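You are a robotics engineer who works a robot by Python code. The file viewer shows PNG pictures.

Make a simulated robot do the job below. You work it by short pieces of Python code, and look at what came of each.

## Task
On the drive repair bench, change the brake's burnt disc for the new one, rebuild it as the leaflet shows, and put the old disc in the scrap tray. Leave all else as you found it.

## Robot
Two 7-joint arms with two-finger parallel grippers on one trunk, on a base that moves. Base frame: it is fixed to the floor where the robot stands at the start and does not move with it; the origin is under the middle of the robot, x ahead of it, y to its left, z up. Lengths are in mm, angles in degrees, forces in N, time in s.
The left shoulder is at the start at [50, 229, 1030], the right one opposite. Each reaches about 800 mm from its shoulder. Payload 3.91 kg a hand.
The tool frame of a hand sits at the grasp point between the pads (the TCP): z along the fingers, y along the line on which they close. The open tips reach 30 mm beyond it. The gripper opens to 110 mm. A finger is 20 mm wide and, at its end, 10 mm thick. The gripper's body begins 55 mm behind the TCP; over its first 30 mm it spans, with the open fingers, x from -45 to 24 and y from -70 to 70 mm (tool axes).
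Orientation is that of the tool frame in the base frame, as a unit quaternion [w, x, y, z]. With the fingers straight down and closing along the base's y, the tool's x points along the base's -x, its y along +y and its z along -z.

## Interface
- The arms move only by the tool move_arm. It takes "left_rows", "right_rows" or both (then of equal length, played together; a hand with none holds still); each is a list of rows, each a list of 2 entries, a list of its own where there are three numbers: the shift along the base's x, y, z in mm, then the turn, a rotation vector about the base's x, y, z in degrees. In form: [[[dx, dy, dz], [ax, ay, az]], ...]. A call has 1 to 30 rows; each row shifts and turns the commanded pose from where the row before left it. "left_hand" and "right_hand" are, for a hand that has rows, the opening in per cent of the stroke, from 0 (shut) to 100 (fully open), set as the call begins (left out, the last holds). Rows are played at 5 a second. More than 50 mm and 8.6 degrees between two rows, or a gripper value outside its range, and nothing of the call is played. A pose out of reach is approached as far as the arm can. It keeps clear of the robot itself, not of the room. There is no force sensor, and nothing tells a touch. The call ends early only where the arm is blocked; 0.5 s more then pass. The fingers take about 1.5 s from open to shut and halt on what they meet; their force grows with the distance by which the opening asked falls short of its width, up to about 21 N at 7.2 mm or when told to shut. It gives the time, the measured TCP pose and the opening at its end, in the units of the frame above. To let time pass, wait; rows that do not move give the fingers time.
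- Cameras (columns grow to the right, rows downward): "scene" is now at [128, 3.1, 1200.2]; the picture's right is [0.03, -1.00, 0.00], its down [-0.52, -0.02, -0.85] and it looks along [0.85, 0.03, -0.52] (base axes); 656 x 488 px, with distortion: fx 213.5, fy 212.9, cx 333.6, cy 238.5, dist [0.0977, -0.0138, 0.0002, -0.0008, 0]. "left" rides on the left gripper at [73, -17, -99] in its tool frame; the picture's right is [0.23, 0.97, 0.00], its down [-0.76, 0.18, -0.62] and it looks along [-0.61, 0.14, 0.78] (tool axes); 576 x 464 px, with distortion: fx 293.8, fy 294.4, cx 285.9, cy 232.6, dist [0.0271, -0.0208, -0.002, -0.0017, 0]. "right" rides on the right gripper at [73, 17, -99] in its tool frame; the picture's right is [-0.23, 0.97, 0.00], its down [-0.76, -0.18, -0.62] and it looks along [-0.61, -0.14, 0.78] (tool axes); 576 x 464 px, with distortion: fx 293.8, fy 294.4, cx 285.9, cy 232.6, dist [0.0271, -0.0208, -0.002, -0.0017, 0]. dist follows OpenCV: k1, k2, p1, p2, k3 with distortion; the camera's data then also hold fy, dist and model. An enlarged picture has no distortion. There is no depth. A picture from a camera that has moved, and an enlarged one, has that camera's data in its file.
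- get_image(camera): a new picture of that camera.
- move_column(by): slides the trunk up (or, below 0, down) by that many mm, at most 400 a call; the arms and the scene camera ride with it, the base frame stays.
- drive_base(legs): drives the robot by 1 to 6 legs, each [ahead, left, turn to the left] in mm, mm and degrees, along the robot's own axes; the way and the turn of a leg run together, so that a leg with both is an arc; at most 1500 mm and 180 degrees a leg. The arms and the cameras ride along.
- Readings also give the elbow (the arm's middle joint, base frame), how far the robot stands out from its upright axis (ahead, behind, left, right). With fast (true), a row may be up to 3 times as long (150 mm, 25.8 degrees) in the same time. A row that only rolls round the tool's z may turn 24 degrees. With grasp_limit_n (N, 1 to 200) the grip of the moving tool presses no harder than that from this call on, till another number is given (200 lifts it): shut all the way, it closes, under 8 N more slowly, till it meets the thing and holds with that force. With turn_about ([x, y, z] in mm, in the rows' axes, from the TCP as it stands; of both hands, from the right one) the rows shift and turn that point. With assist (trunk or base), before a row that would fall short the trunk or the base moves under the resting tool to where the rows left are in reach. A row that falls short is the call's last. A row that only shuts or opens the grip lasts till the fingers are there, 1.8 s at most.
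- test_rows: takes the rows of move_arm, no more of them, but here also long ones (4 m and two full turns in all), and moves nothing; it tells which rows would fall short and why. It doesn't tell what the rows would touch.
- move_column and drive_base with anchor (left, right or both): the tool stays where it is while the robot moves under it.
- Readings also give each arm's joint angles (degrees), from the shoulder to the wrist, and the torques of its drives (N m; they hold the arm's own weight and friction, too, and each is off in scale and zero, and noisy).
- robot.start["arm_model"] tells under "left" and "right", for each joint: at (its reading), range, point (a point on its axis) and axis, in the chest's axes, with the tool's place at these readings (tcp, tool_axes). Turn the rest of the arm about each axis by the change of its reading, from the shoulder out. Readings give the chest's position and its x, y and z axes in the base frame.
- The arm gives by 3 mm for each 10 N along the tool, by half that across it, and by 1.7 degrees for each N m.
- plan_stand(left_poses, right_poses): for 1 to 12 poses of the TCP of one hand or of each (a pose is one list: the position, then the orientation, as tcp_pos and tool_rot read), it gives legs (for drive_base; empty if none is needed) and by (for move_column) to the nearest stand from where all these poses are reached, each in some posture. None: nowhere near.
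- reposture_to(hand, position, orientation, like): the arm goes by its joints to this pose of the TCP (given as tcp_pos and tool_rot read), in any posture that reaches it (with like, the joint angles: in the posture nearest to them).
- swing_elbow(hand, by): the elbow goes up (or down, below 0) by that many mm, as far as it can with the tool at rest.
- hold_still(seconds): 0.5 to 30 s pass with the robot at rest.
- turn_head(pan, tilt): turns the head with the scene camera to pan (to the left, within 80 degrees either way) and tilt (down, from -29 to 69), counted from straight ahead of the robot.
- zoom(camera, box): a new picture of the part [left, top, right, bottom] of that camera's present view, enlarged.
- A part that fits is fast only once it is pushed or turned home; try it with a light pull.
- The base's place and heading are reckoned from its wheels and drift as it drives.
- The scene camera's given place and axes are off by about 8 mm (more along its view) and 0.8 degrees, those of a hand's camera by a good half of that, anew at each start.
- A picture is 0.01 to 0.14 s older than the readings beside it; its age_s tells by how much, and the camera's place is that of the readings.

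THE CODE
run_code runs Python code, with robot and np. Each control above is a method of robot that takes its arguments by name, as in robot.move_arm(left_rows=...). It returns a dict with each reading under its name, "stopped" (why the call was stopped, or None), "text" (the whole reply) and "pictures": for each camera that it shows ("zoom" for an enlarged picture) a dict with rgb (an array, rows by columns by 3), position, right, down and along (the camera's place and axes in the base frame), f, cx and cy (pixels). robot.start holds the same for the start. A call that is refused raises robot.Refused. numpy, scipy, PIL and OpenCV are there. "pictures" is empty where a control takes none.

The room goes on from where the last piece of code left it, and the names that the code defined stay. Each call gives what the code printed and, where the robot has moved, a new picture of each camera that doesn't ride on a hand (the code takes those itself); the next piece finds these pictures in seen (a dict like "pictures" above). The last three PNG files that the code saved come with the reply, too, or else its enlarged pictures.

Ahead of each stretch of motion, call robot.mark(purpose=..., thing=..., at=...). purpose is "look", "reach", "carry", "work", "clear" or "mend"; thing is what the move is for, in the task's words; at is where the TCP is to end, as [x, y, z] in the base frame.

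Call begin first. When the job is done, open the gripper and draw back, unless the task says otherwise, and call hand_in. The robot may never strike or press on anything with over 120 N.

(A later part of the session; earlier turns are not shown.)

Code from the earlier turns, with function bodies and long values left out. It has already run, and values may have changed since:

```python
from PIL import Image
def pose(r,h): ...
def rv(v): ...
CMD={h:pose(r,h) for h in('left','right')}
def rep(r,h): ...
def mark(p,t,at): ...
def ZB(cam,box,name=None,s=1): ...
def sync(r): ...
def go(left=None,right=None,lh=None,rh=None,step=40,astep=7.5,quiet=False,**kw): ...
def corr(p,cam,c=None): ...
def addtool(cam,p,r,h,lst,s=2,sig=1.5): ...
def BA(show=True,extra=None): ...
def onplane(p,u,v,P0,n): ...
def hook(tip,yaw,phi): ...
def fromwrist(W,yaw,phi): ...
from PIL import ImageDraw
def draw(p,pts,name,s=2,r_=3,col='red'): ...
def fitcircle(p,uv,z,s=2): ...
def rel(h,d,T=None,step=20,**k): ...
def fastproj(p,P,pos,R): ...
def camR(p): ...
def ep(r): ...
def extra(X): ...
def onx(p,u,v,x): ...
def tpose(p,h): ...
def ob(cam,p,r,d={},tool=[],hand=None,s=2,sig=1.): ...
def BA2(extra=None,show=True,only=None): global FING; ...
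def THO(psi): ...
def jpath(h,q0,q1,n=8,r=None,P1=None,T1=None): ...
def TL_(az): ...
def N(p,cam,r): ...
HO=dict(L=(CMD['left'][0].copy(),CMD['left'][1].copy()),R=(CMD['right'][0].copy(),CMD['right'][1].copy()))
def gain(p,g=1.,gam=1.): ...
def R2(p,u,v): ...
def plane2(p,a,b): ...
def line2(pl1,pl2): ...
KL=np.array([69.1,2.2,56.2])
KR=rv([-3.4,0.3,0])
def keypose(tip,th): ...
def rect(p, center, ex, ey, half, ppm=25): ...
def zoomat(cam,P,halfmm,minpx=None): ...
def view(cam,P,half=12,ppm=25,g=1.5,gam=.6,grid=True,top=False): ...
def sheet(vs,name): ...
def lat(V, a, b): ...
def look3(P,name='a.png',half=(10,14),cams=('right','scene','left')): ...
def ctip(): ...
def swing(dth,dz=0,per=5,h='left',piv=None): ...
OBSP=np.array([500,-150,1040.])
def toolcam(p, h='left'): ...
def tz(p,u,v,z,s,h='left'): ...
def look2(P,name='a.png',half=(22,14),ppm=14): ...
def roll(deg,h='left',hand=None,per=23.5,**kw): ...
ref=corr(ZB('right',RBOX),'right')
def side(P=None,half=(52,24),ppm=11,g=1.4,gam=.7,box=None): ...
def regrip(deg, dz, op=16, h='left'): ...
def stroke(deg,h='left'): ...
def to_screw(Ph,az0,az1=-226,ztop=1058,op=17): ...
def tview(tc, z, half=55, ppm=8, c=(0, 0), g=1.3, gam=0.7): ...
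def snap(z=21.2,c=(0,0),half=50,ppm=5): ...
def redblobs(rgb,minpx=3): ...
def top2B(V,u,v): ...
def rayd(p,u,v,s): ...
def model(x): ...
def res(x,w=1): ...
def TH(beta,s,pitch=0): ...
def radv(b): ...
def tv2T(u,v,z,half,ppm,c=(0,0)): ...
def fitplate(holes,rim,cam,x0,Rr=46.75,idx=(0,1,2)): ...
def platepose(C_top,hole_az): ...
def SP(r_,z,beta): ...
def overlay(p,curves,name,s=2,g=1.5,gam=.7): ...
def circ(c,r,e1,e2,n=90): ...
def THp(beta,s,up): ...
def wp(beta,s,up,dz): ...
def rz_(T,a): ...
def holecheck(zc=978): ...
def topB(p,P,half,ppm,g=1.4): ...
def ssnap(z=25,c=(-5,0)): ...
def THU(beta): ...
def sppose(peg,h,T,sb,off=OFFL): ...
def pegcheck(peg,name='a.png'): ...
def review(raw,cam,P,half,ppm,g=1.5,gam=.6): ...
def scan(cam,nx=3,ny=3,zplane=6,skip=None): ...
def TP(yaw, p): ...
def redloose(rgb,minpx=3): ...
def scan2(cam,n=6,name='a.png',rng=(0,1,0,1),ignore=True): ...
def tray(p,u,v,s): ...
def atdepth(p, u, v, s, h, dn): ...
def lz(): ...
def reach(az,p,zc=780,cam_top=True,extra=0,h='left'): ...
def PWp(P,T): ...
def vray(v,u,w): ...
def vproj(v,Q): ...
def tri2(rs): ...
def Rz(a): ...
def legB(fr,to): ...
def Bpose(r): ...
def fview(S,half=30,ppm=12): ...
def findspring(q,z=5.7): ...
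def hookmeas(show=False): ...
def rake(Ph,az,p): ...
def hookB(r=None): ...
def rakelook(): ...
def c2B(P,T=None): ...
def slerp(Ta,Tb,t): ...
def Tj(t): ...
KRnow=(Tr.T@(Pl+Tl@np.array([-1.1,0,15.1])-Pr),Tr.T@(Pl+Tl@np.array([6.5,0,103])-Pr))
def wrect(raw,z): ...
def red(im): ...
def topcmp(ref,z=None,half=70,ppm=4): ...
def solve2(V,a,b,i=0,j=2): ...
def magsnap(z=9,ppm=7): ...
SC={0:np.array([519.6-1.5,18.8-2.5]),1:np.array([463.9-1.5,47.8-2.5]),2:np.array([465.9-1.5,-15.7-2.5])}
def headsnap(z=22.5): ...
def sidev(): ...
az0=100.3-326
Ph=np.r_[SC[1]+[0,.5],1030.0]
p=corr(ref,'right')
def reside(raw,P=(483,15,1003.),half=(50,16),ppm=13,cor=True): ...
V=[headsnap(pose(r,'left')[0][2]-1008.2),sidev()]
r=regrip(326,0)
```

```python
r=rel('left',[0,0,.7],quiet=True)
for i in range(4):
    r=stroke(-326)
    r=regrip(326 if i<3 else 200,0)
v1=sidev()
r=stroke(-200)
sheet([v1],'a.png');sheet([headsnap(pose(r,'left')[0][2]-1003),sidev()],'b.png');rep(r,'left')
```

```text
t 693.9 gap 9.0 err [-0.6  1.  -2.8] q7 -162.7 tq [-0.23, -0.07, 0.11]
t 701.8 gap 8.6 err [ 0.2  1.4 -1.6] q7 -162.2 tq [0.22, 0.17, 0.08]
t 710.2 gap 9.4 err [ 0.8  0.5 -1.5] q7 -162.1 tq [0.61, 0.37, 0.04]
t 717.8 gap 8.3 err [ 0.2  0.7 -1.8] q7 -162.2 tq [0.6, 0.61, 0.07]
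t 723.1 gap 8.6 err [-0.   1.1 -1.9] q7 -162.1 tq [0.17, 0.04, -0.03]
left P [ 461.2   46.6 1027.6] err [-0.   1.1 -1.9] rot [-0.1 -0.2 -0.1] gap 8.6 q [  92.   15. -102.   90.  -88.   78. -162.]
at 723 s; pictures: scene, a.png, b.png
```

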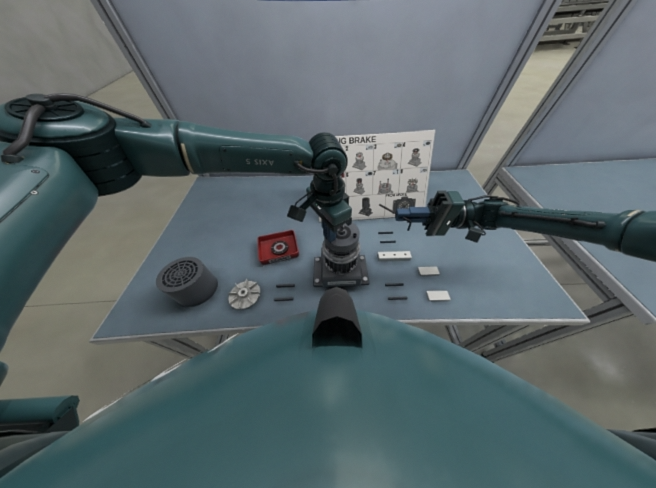

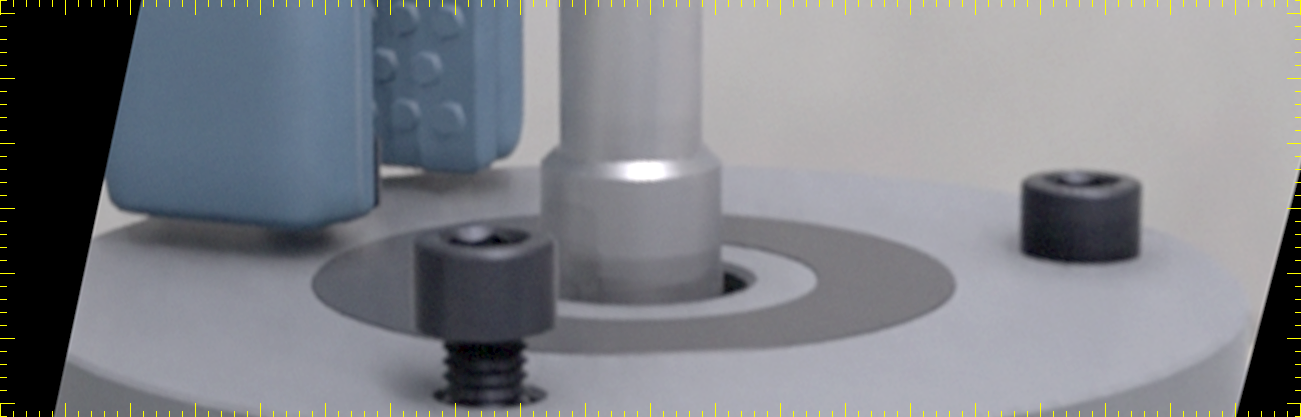

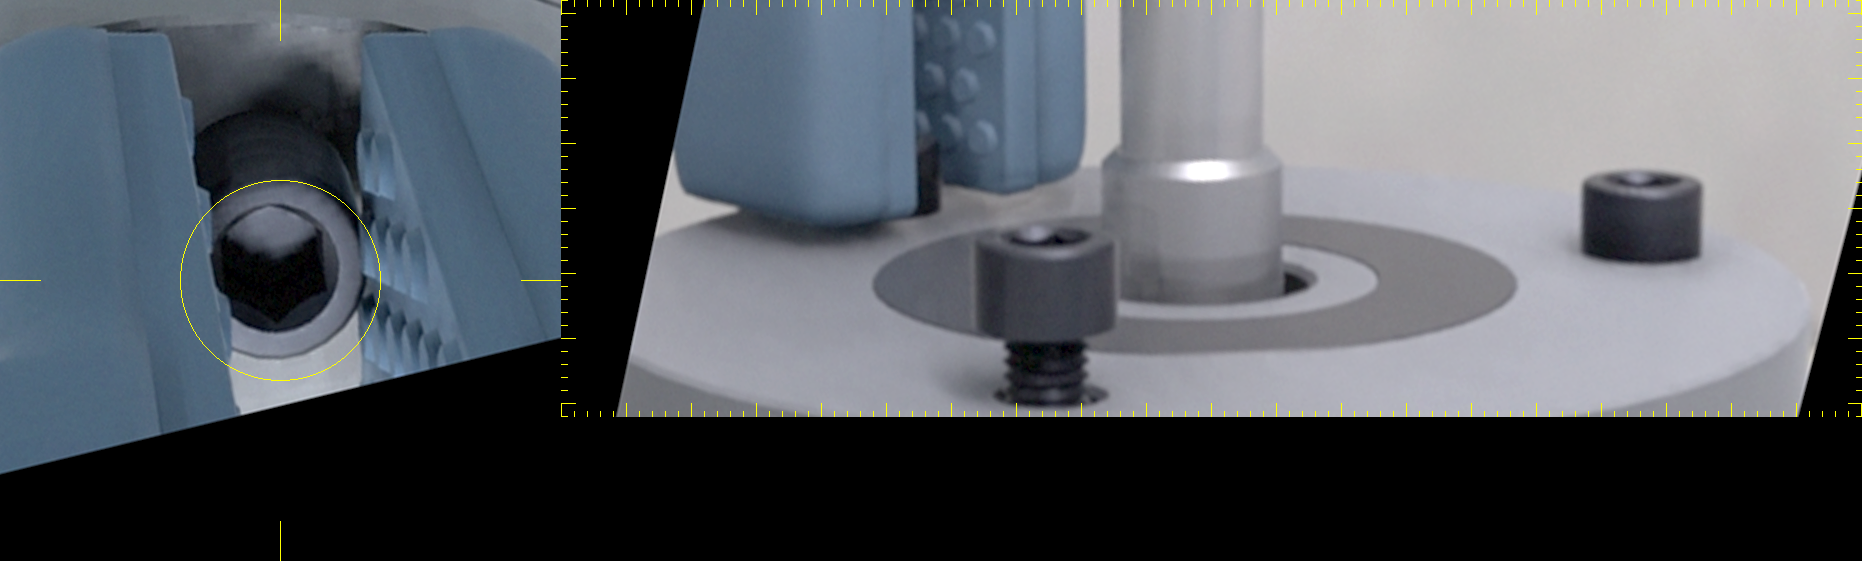

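```python
az0=90-326
Ph=np.array([463.5,-17.8,1030.0]);mark('reach','socket screw 3 of 3',Ph)
r=to_screw(Ph,az0,az1=85)
V=[headsnap(pose(r,'left')[0][2]-1008.2),sidev()];sheet(V,'a.png')
```

```text
left P [ 463.4  -17.5 1029.9] err [-0.1  0.3 -0.1] rot [ 0.   0.  -0.2] gap 18.5 q [ 105.   -1. -119.   80.  -68.   65.  156.]
None
at 728 s; pictures: scene, a.png
```

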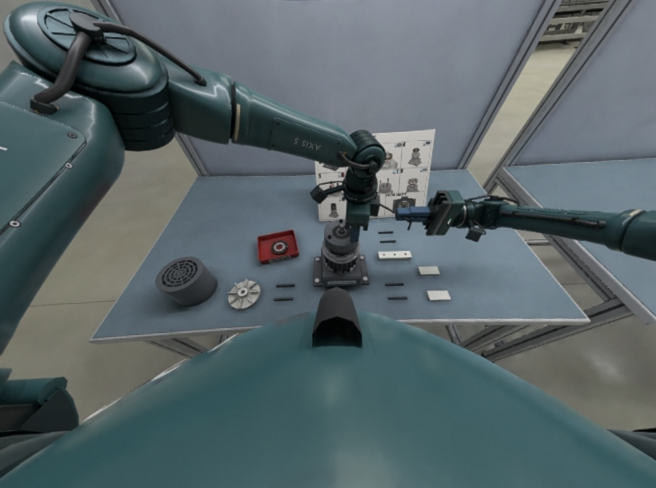

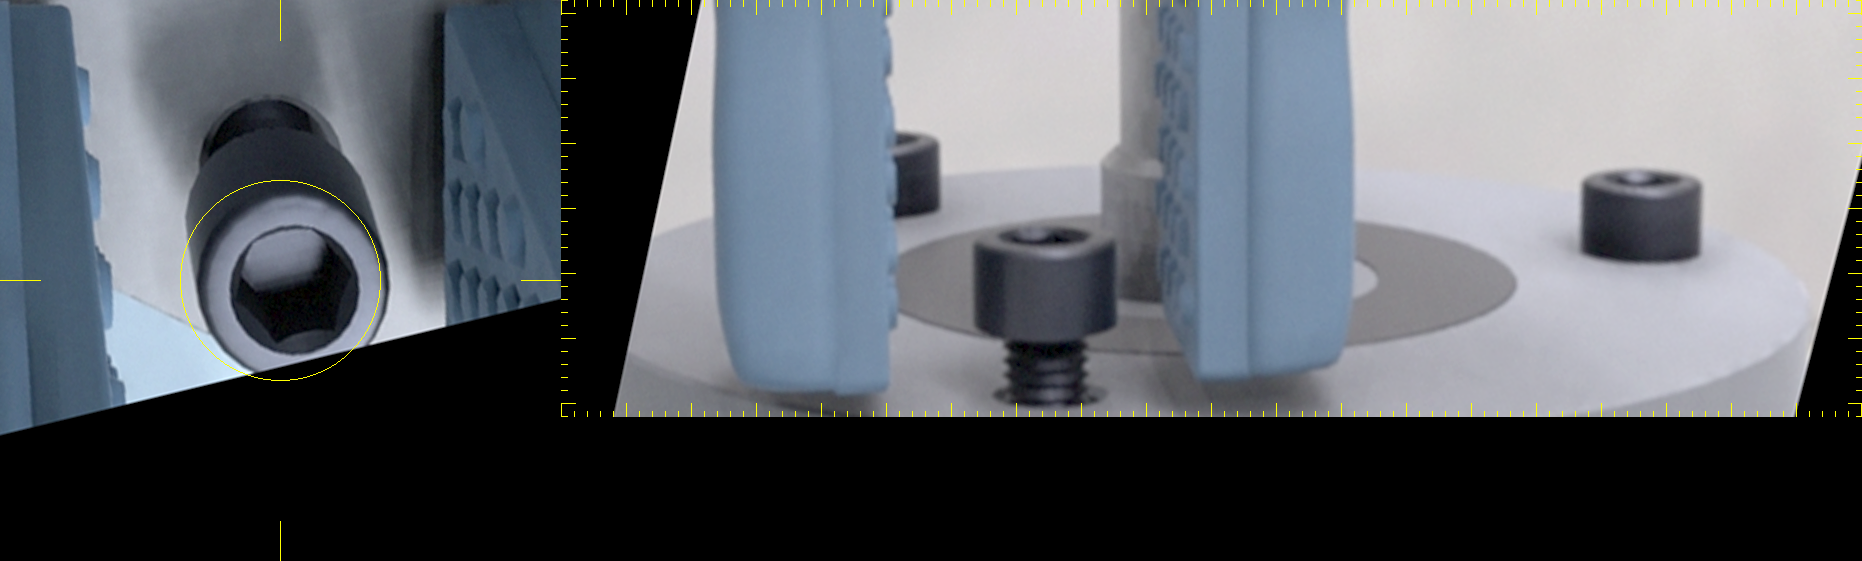

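```python
mark('work','socket screw 3 of 3',CMD['left'][0])
r=go(left=[(CMD['left'][0]+[.5,-.5,0],TL_(92))],astep=8.4,quiet=True)
r=go(left=[(None,None)],lh=0,quiet=True);r=rel('left',[0,0,-.6],quiet=True)
r=roll(-326);rep(r,'left')
r=regrip(326,0)
sheet([headsnap(pose(r,'left')[0][2]-1007.3),sidev()],'a.png');rep(r,'left')
```

```text
left P [ 463.1  -18.5 1028.9] err [-0.9 -0.2 -0.5] rot [ 0.   0.  -0.1] gap 9.2 q [  92.    4. -102.   79.  -85.   78. -160.]
left P [ 462.9  -18.  1028.5] err [-1.1  0.3 -0.9] rot [-0.1 -0.2 -0.1] gap 17.8 q [ 104.   -1. -118.   80.  -69.   66.  164.]
at 736 s; pictures: scene, a.png
```

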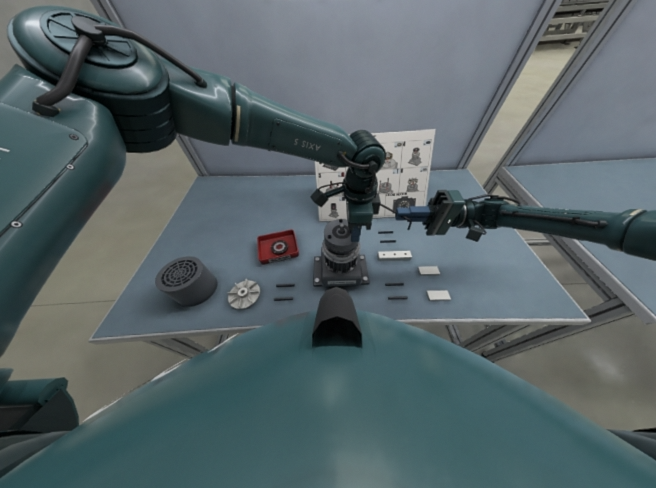

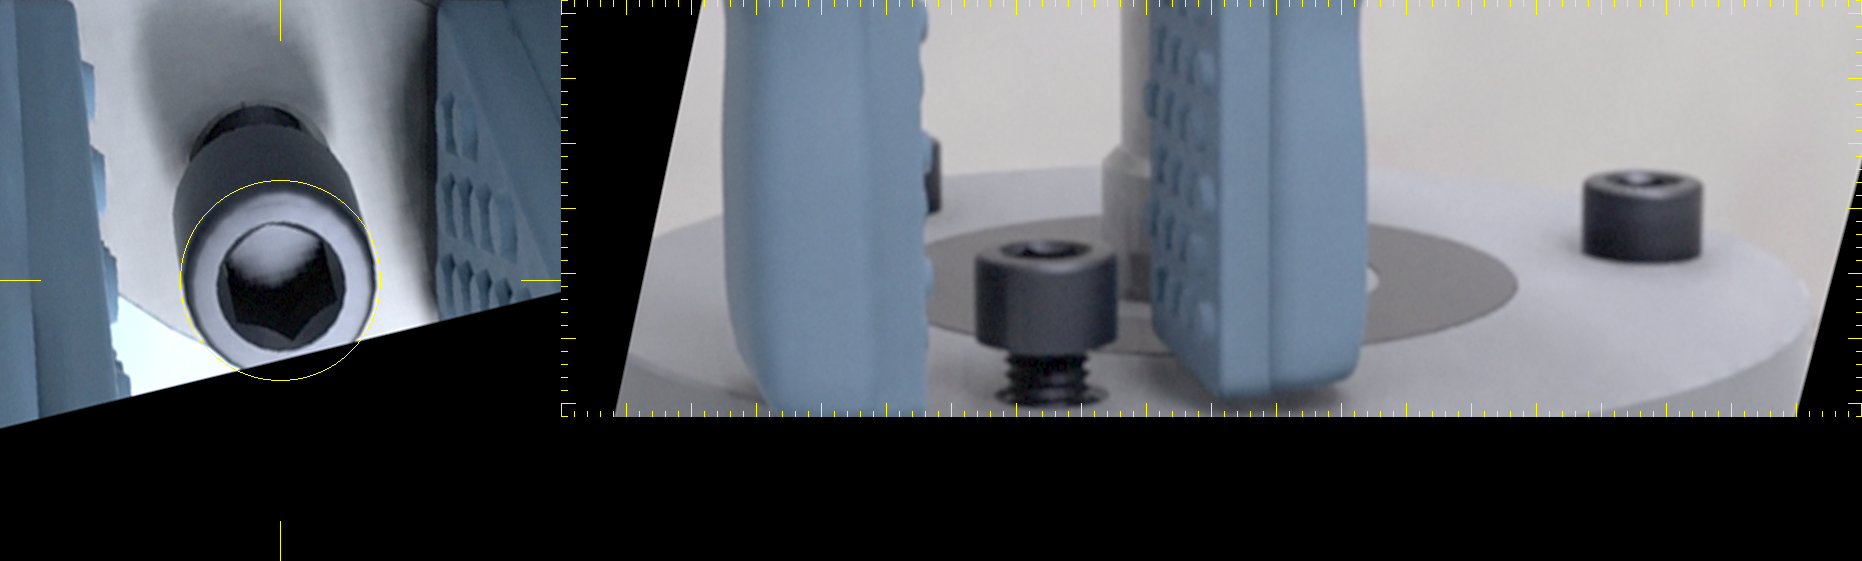

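```python
for i in range(4):
    r=stroke(-326)
    r=regrip(326 if i<3 else 301.5,0)
v1=sidev()
r=stroke(-200)
sheet([v1],'a.png');sheet([headsnap(pose(r,'left')[0][2]-1003),sidev()],'b.png');rep(r,'left')
print(HO)
print(KL,KR)
```

```text
t 740.4 gap 8.7 err [-0.9  0.1 -2.3] q7 -159.4 tq [-0.15, 0.22, -0.05]
t 748.4 gap 8.6 err [-0.9  1.  -1.8] q7 -159.6 tq [0.11, 0.15, 0.15]
t 756.9 gap 9.0 err [-0.   0.3 -2.3] q7 -159.6 tq [0.25, -0.32, 0.09]
t 764.7 gap 8.5 err [-0.1  2.  -0.9] q7 -159.3 tq [0.36, 0.26, 0.05]
t 771.0 gap 8.6 err [ 0.7  0.8 -0.7] q7 -58.1 tq [0.15, 0.07, -0.03]
left P [ 464.7  -17.5 1028.7] err [ 0.7  0.8 -0.7] rot [ 0.2 -0.1 -0.2] gap 8.6 q [  94.    3. -105.   79.  -83.   76.  -58.]
{'L': (array([ 437.3,   13.1, 1094.2]), array([[-0.7, -0.7,  0. ],
       [-0.7,  0.7,  0. ],
       [ 0. ,  0. , -1. ]])), 'R': (array([ 415.,  -45., 1070.]), array([[-1.,  0.,  0.],
       [ 0.,  0.,  1.],
       [ 0.,  1.,  0.]]))}
[69.1  2.2 56.2] [[ 1.  -0.   0. ]
 [-0.   1.   0.1]
 [-0.  -0.1  1. ]]
at 771 s; pictures: scene, a.png, b.png
```

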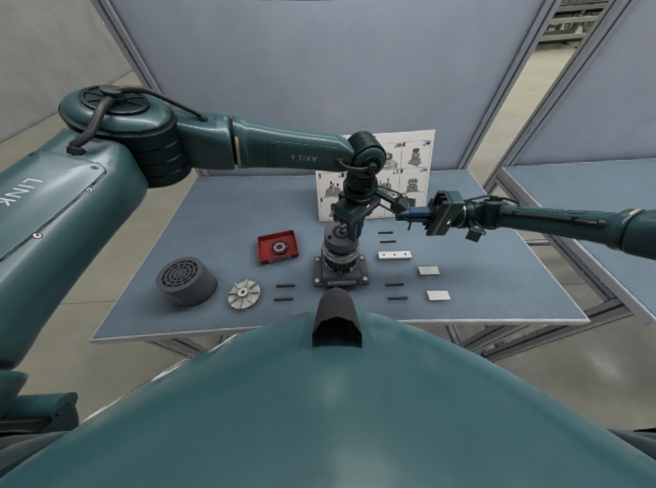

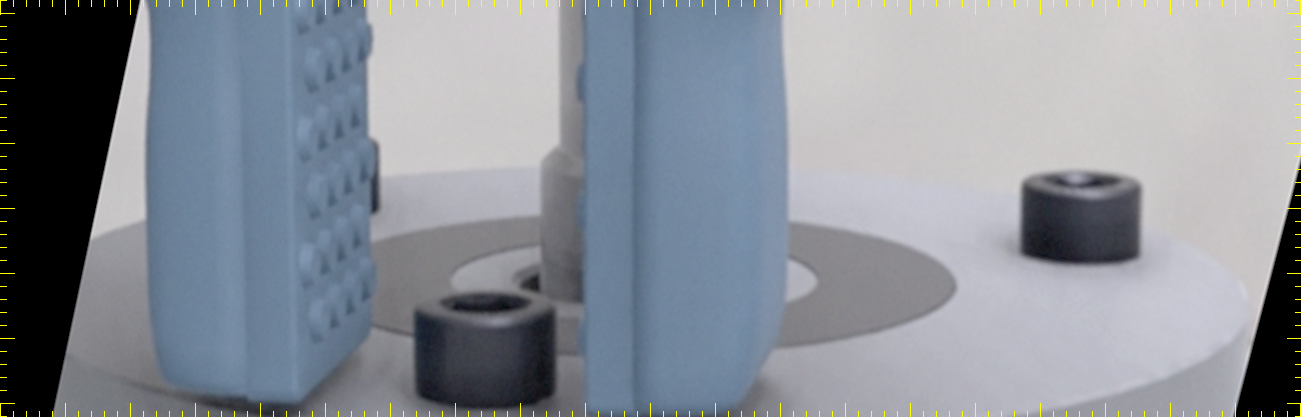

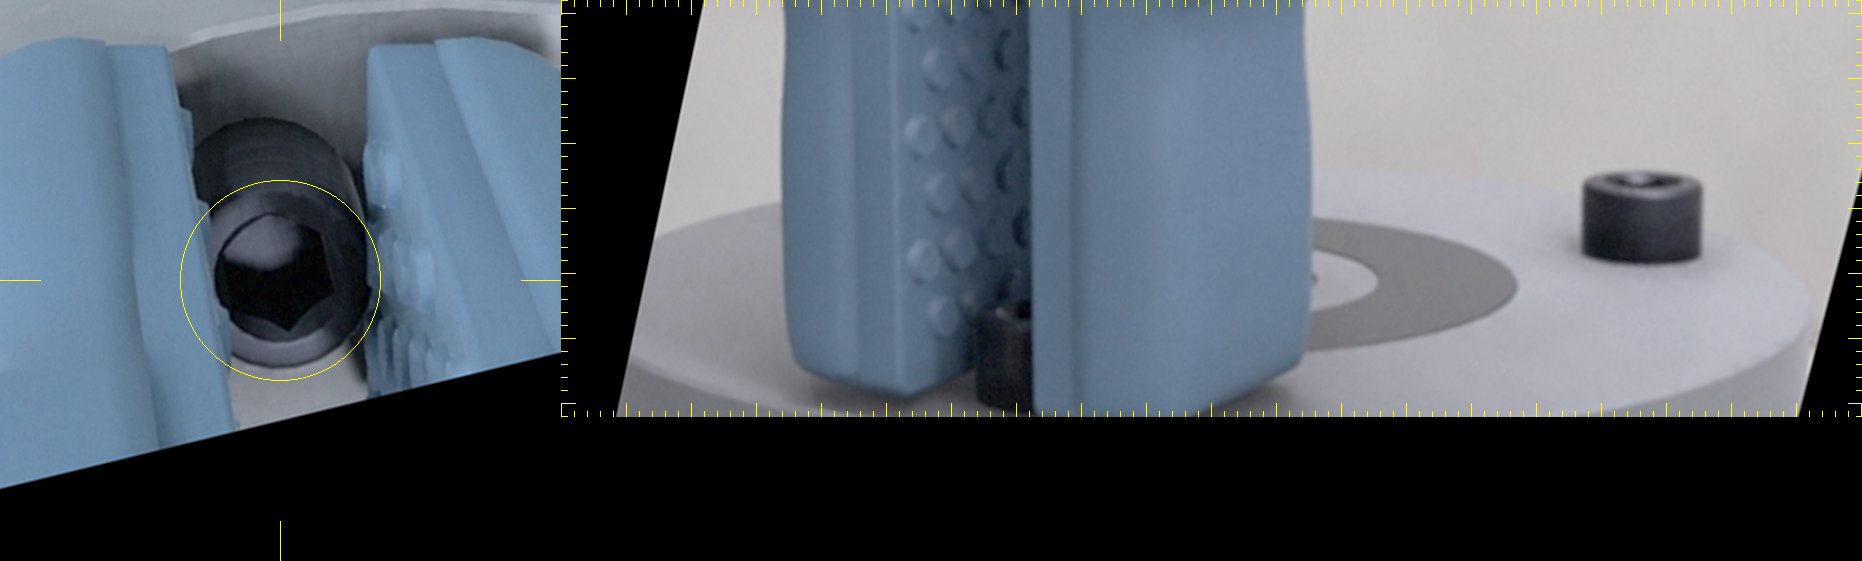

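```python
PLh,TLo=HO['L'];PRh=HO['R'][0]+[-1.1,8,.7]
mark('reach','hex key',PLh)
go(left=[(None,None)],lh=25,quiet=True)
P=CMD['left'][0]
r=go(left=[(P+[0,0,45],None,25),(PLh+[0,0,34],TLo,25)],right=[((470,-130,1065),None,20),((418,-92,1070),None,22),(PRh,None,15)])
Pl,Tl=pose(r,'left');Pr,Tr=pose(r,'right')
kt,kb=[Tl.T@(Pr+Tr@k-Pl) for k in KRnow];print('key tip,bend in left tool',kt,kb)
raw=ZB('left',[130,0,450,258]);im=tview(toolcam(raw),kt[2],half=60,ppm=7,c=(30,0));I=Image.fromarray(im);D=ImageDraw.Draw(I);D.line([420,0,420,840],fill='yellow');D.line([0,630,840,630],fill='yellow')
V=[dict(I=I),view('scene',Pl+Tl@np.array([10,0,45]),half=45,ppm=9)];sheet(V,'a.png')
```

```text
left P [ 439.    15.4 1126.1] err [ 1.7  2.3 -2.1] rot [ 0.2 -0.1 -0.2] gap 27.8 q [104.  11. -98.  91. -77.  85. -55.]
right P [ 412.9  -36.5 1070.7] err [-1.   0.5  0. ] rot [ 0.1  0.2 -0.1] gap 4.7 q [  73.   54. -106.  104.   15.   42.  138.]
key tip,bend in left tool [-17.9   2.   55.9] [70.3 -0.7 55.5]
at 774 s; pictures: scene, a.png
```

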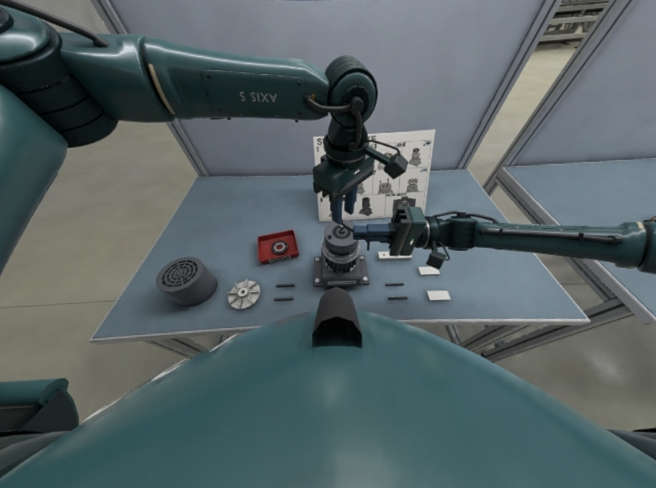

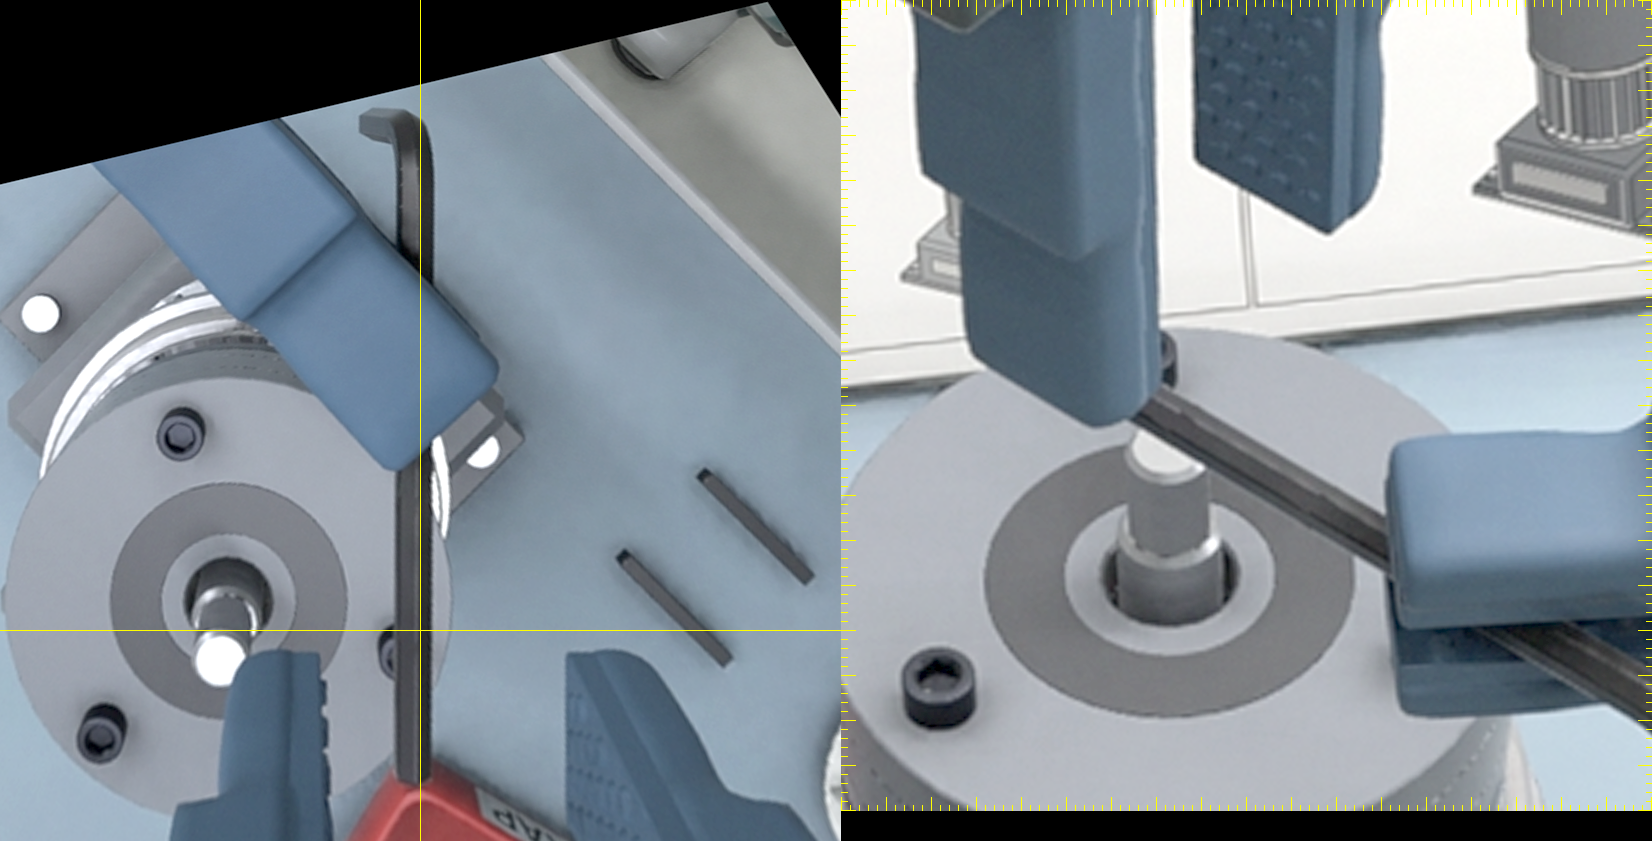

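```python
r=go(left=[(PLh+[0,0,.8],TLo,17)])
def keysnap(z=24):
    raw=ZB('left',[150,0,430,226]);im=tview(toolcam(raw),z,half=55,ppm=8,c=(30,0));I=Image.fromarray(im);D=ImageDraw.Draw(I);D.line([440,0,440,880],fill='yellow');D.line([0,680,880,680],fill='yellow');return dict(I=I,raw=raw)
Pl,Tl=pose(r,'left');Pr,Tr=pose(r,'right')
kt,kb=[Tl.T@(Pr+Tr@k-Pl) for k in KRnow];print('key tip,bend in left tool',kt,kb)
V=[keysnap(kt[2]),view('scene',Pl+Tl@np.array([25,0,30]),half=55,ppm=8)];sheet(V,'a.png')
```

```text
left P [ 439.2   13.8 1093.1] err [ 1.9  0.7 -1.9] rot [ 0.2 -0.1 -0.2] gap 27.8 q [ 101.   11. -100.   92.  -80.   82.  -54.]
key tip,bend in left tool [-19.4   2.4  23.2] [68.7 -0.3 22.8]
at 775 s; pictures: scene, a.png
```

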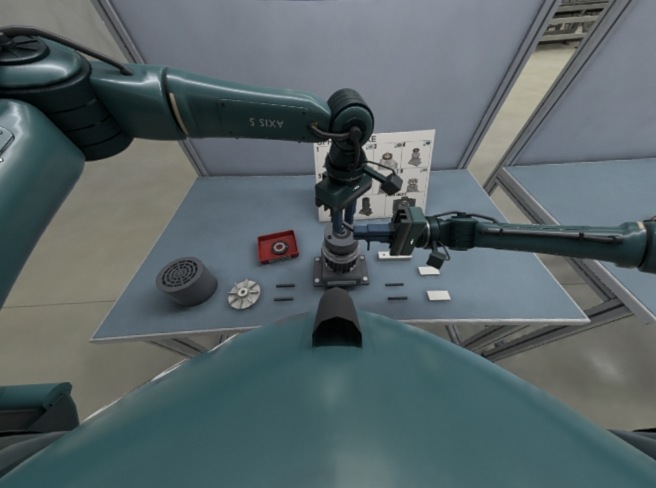

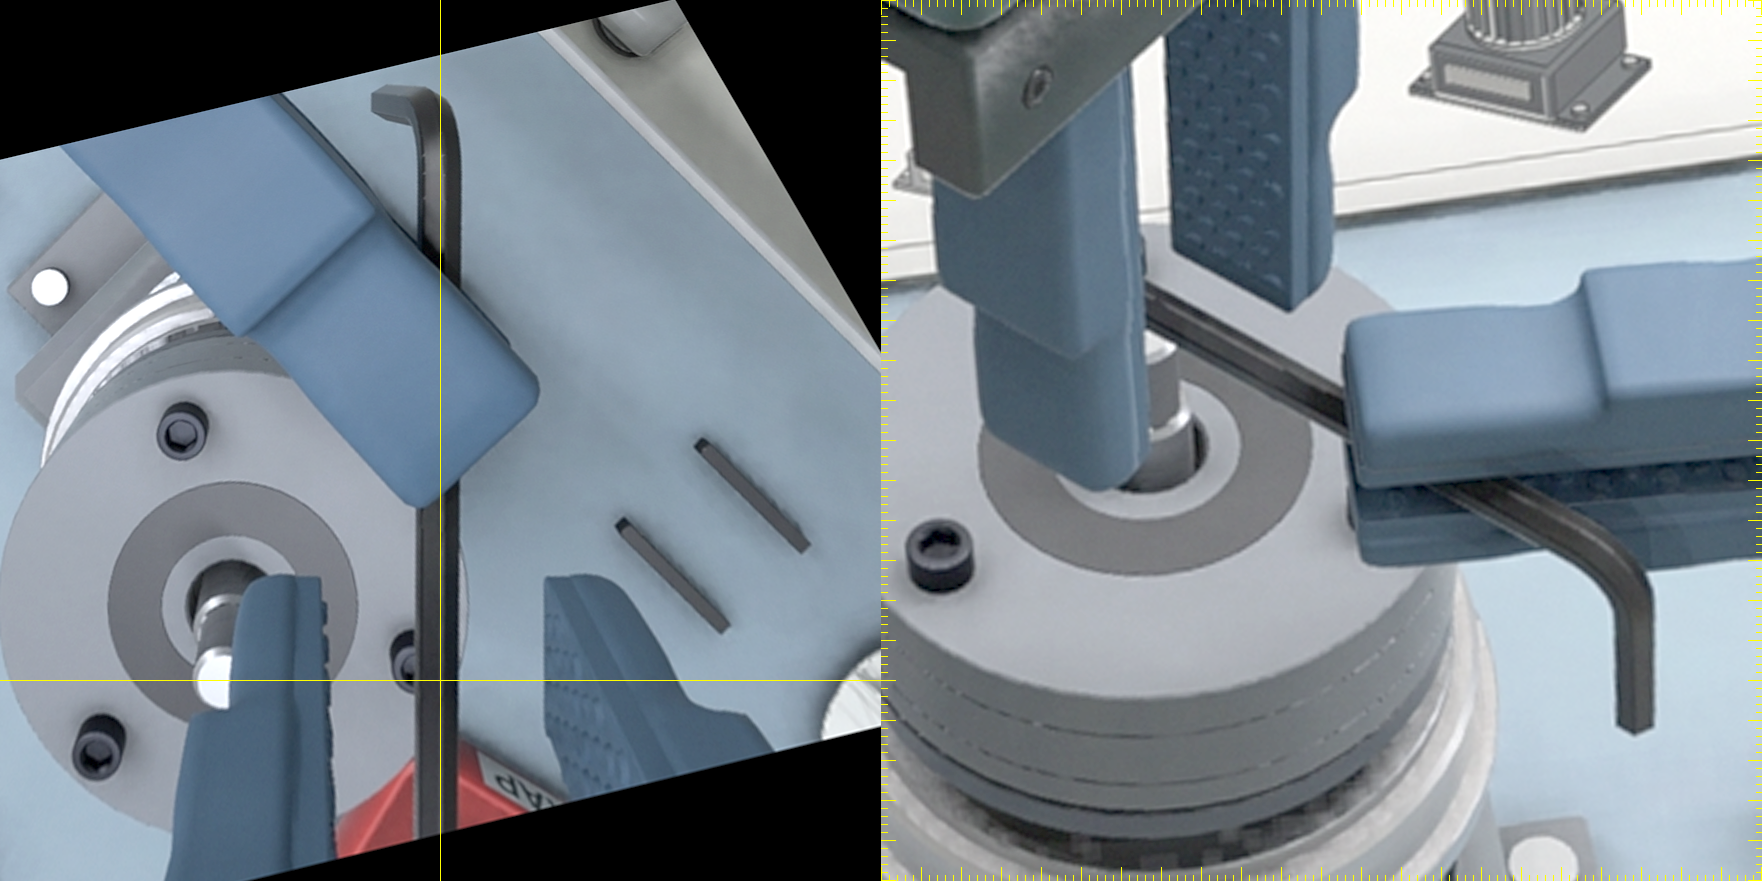

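```python
r=go(left=[(None,None)],lh=0,grasp_limit_n=200)
assert 3<r['left_finger_gap']<6
mark('clear','hex key',OBSP)
go(right=[(None,None)],rh=32,quiet=True)
r=go(right=[((418,-80,1070),None,22),((430,-112,1068),None,25),(OBSP,THO(90),25)])
Pl,Tl=pose(r,'left');print(r['left_finger_gap'])
tipB=Pl+Tl@np.array([70,0,56])
V=[keysnap(23),view('scene',tipB+[0,0,15],half=(18,28),ppm=12),view('right',tipB+[0,0,15],half=(18,28),ppm=12)];sheet(V,'a.png')
```

```text
left P [ 439.1   13.9 1093.3] err [ 1.8  0.8 -1.7] rot [ 0.2 -0.1 -0.3] gap 4.1 q [ 101.   11. -100.   92.  -80.   82.  -54.]
right P [ 500.6 -150.6 1039.4] err [ 0.6 -0.6 -0.6] rot [0.1 0.2 0.1] gap 35.0 q [  73.   50. -107.   72.   12.   70.  145.]
4.0
at 778 s; pictures: scene, a.png
```

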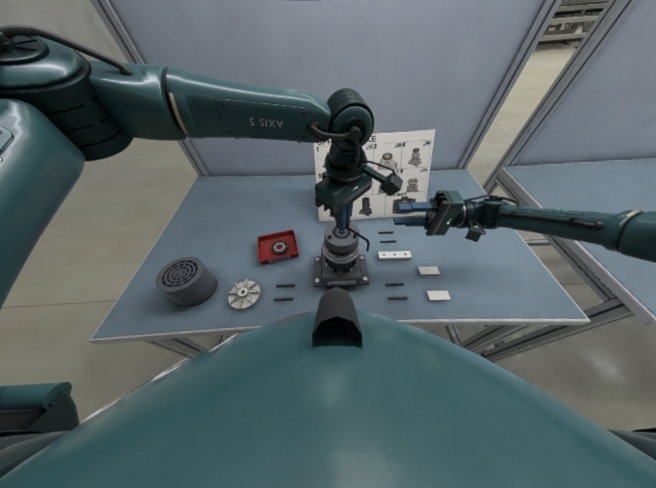

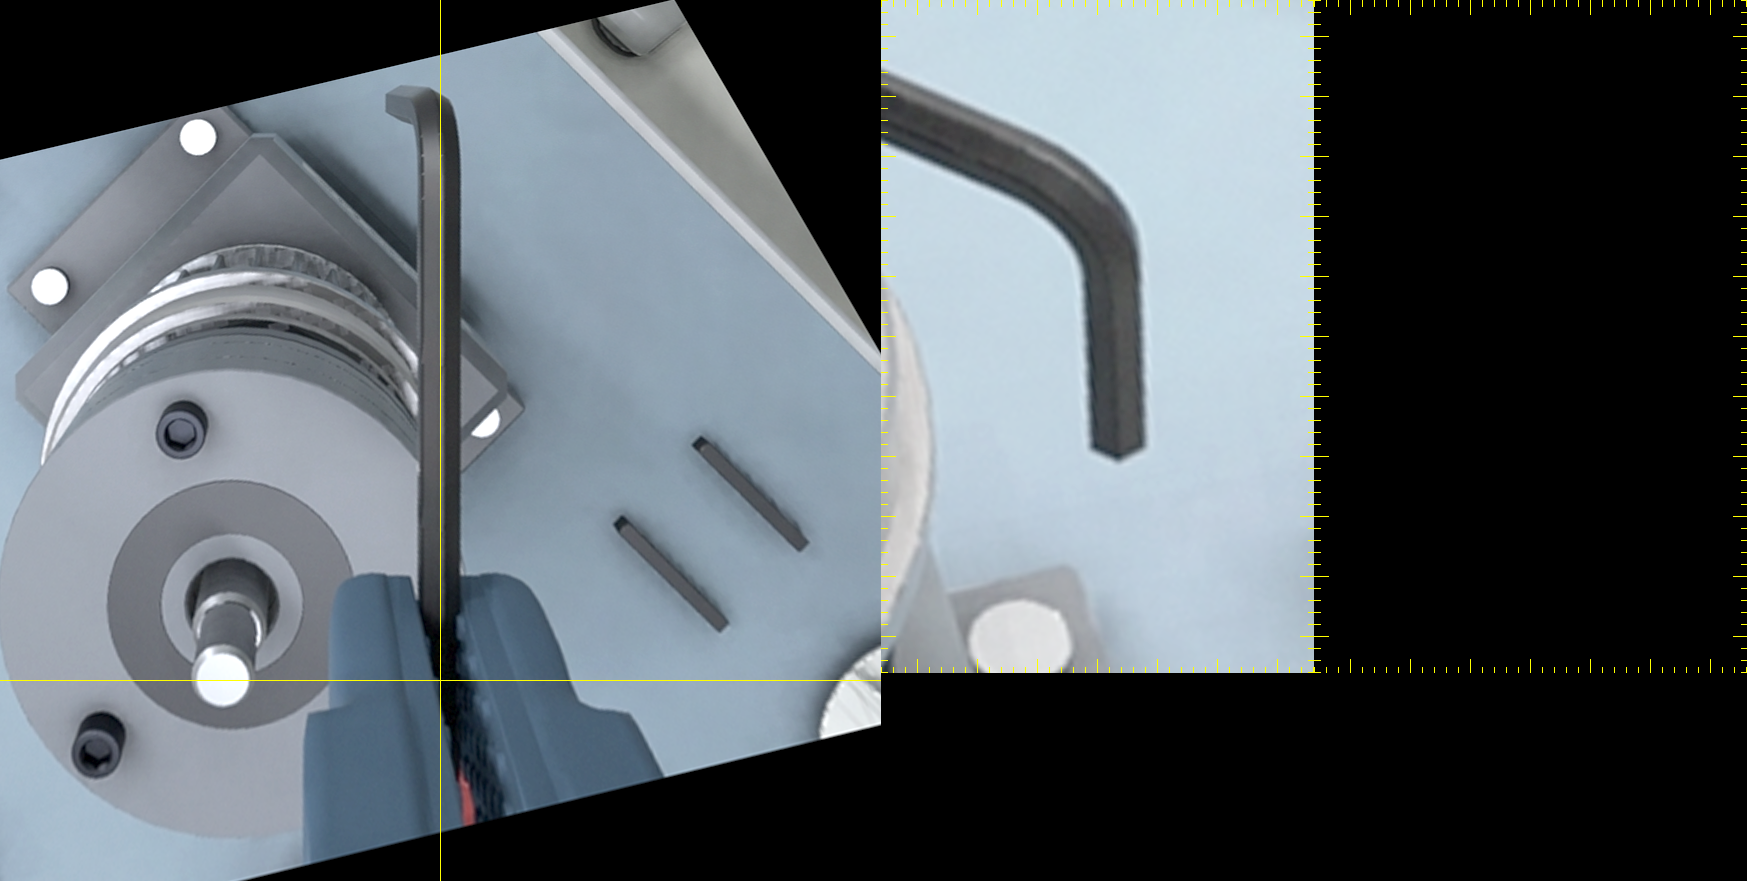

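```python
KL=np.array([71.2,-1.5,56.]);KR=rv(np.array([2.6,0,0]));print(KR@[0,0,1])
SS={0:np.array([518.,17.2]),1:np.array([461.2,46.2]),2:np.array([463.6,-18.])}
tp=np.r_[SS[2],1007.5];Pk,Tk=keypose(tp,61.5)
mark('carry','hex key into screw',keypose(tp-[0,0,8],61.5)[0])
r=go(left=[(*keypose(tp+[-8,-2,14],61.5),25),(Pk,Tk,8)])
V=look3(np.r_[SS[2],1003])
```

```text
[ 0. -0.  1.]
left P [ 499.    43.9 1062.2] err [ 0.5 -0.2 -1.3] rot [ 0.   0.2 -0.4] gap 4.0 q [  96.   11. -103.   77.  -80.   82.  -54.]
at 780 s; pictures: scene, a.png
```

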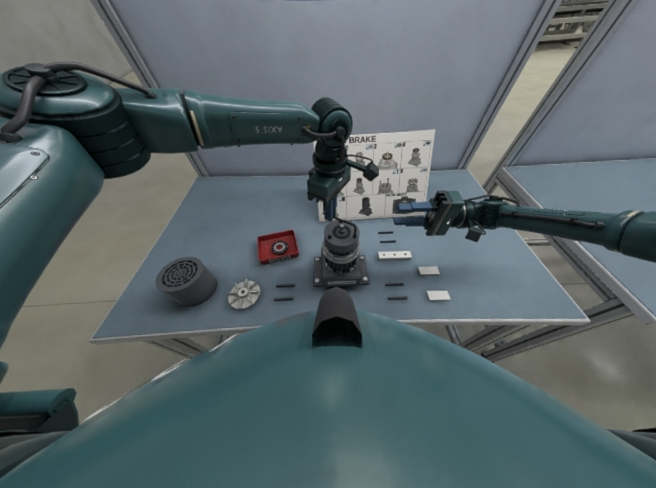

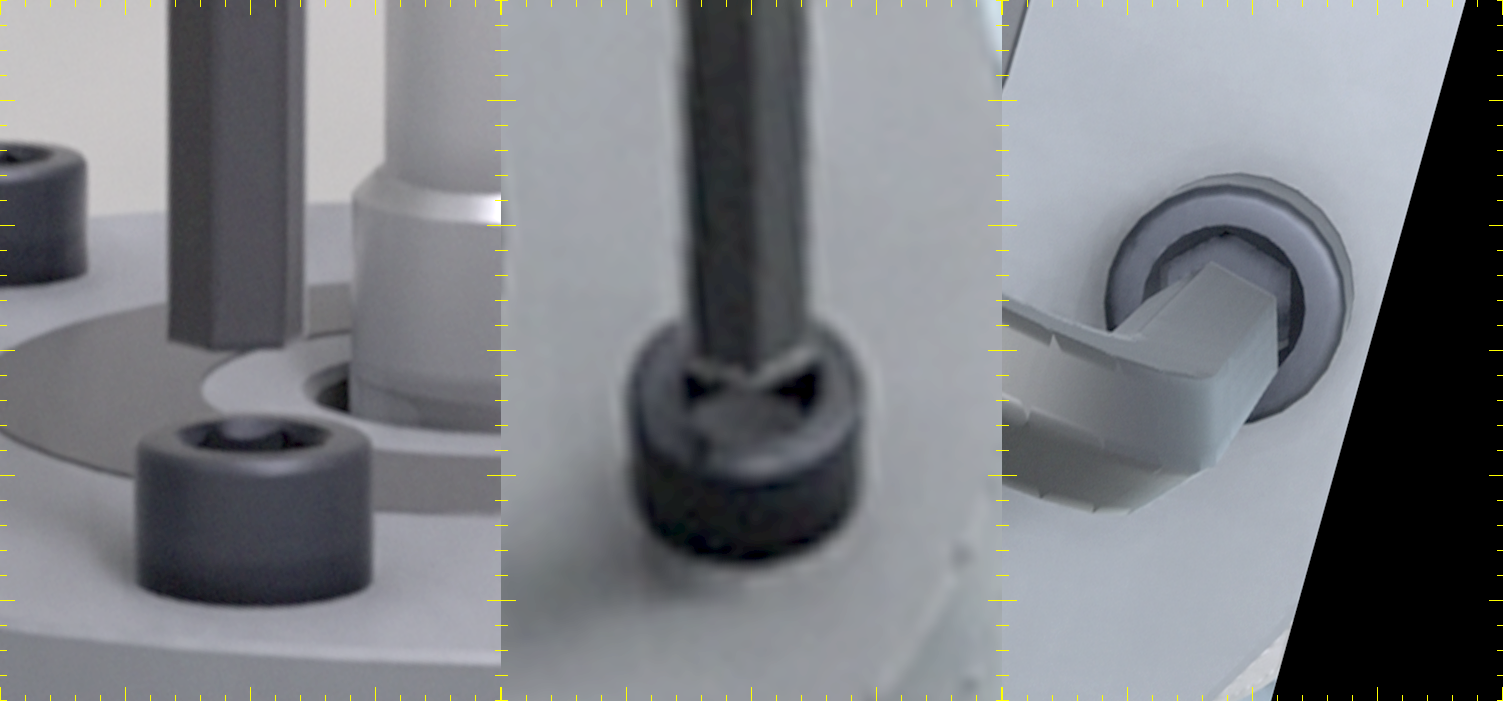

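```python
d=lat(V,(235.5,254.5),(748,746));print(d)
r=rel('left',d*.8+[0,0,-2.8],step=3)
V=look3(np.r_[SS[2],1003])
```

```text
[ 0.8 -0.   0. ]
left P [ 499.9   42.8 1059.6] err [ 0.8 -1.2 -1.1] rot [ 0.1  0.  -0.5] gap 4.0 q [  96.   11. -103.   77.  -80.   82.  -54.]
at 780 s; pictures: scene, a.png
```

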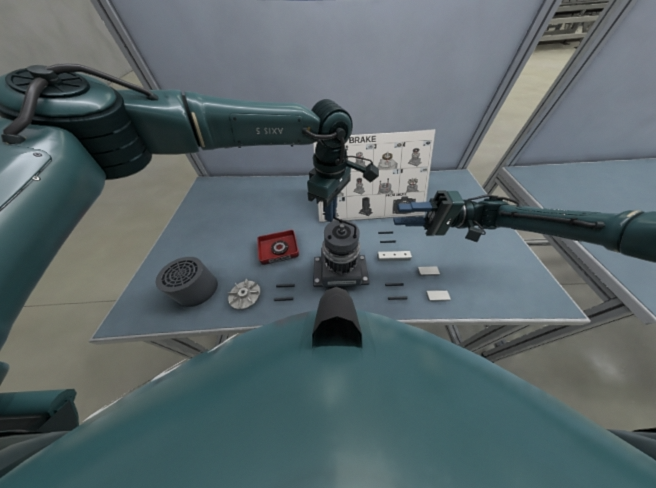

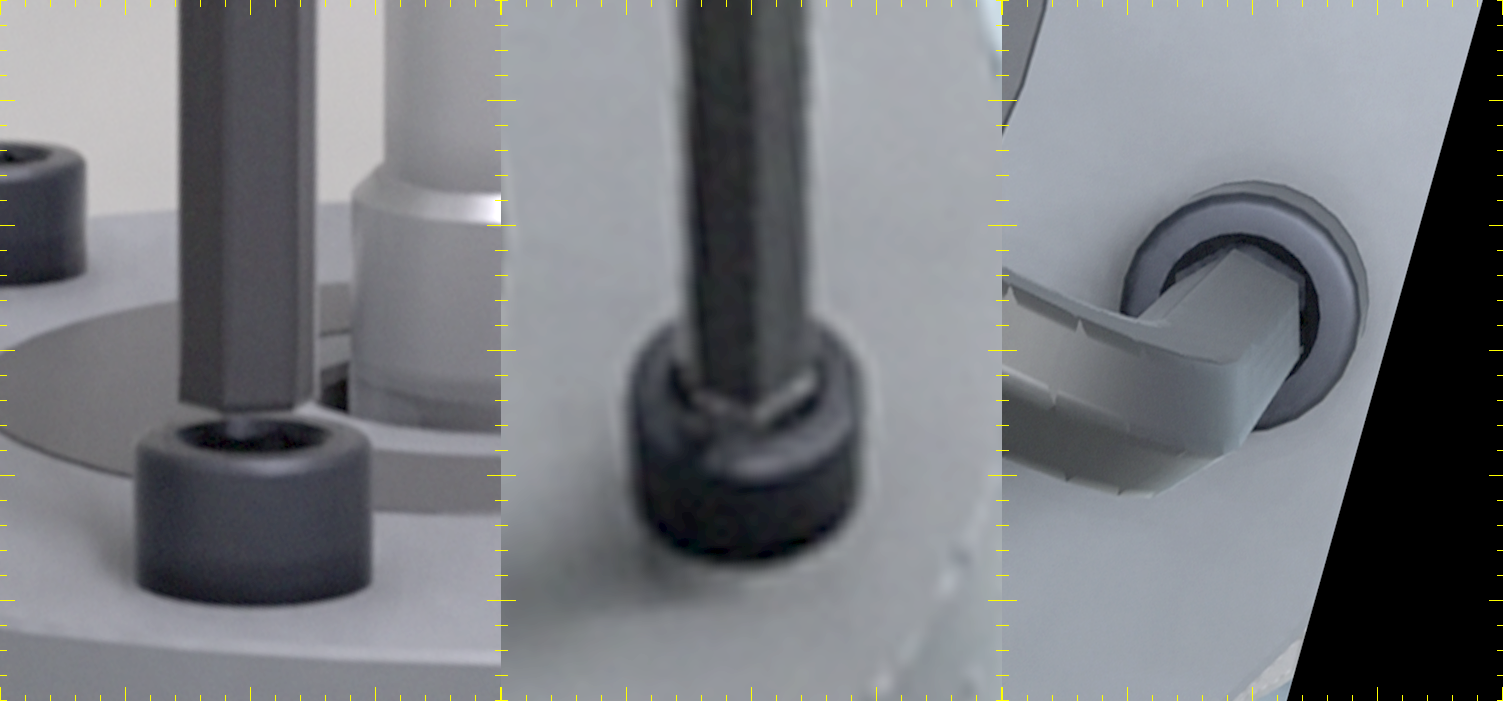

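```python
mark('work','socket screw (tighten with hex key)',CMD['left'][0]-[0,0,4.4])
r=go(left=[(CMD['left'][0]+[.25,.15,-1.5],None,2),(CMD['left'][0]+[.25,.15,-4.4],None,1.6)])
print(r['left_joint torques']);TQ0=np.array(r['left_joint torques'])
V=look3(np.r_[SS[2],1003])
```

```text
left P [ 499.1   44.1 1056.1] err [-0.2 -0.1 -0.2] rot [-0.1  0.2 -0.4] gap 4.0 q [  96.   11. -103.   77.  -80.   82.  -54.]
[17.11, 1.07, 4.6, -0.36, 0.01, 0.26, 0.12]
at 781 s; pictures: scene, a.png
```

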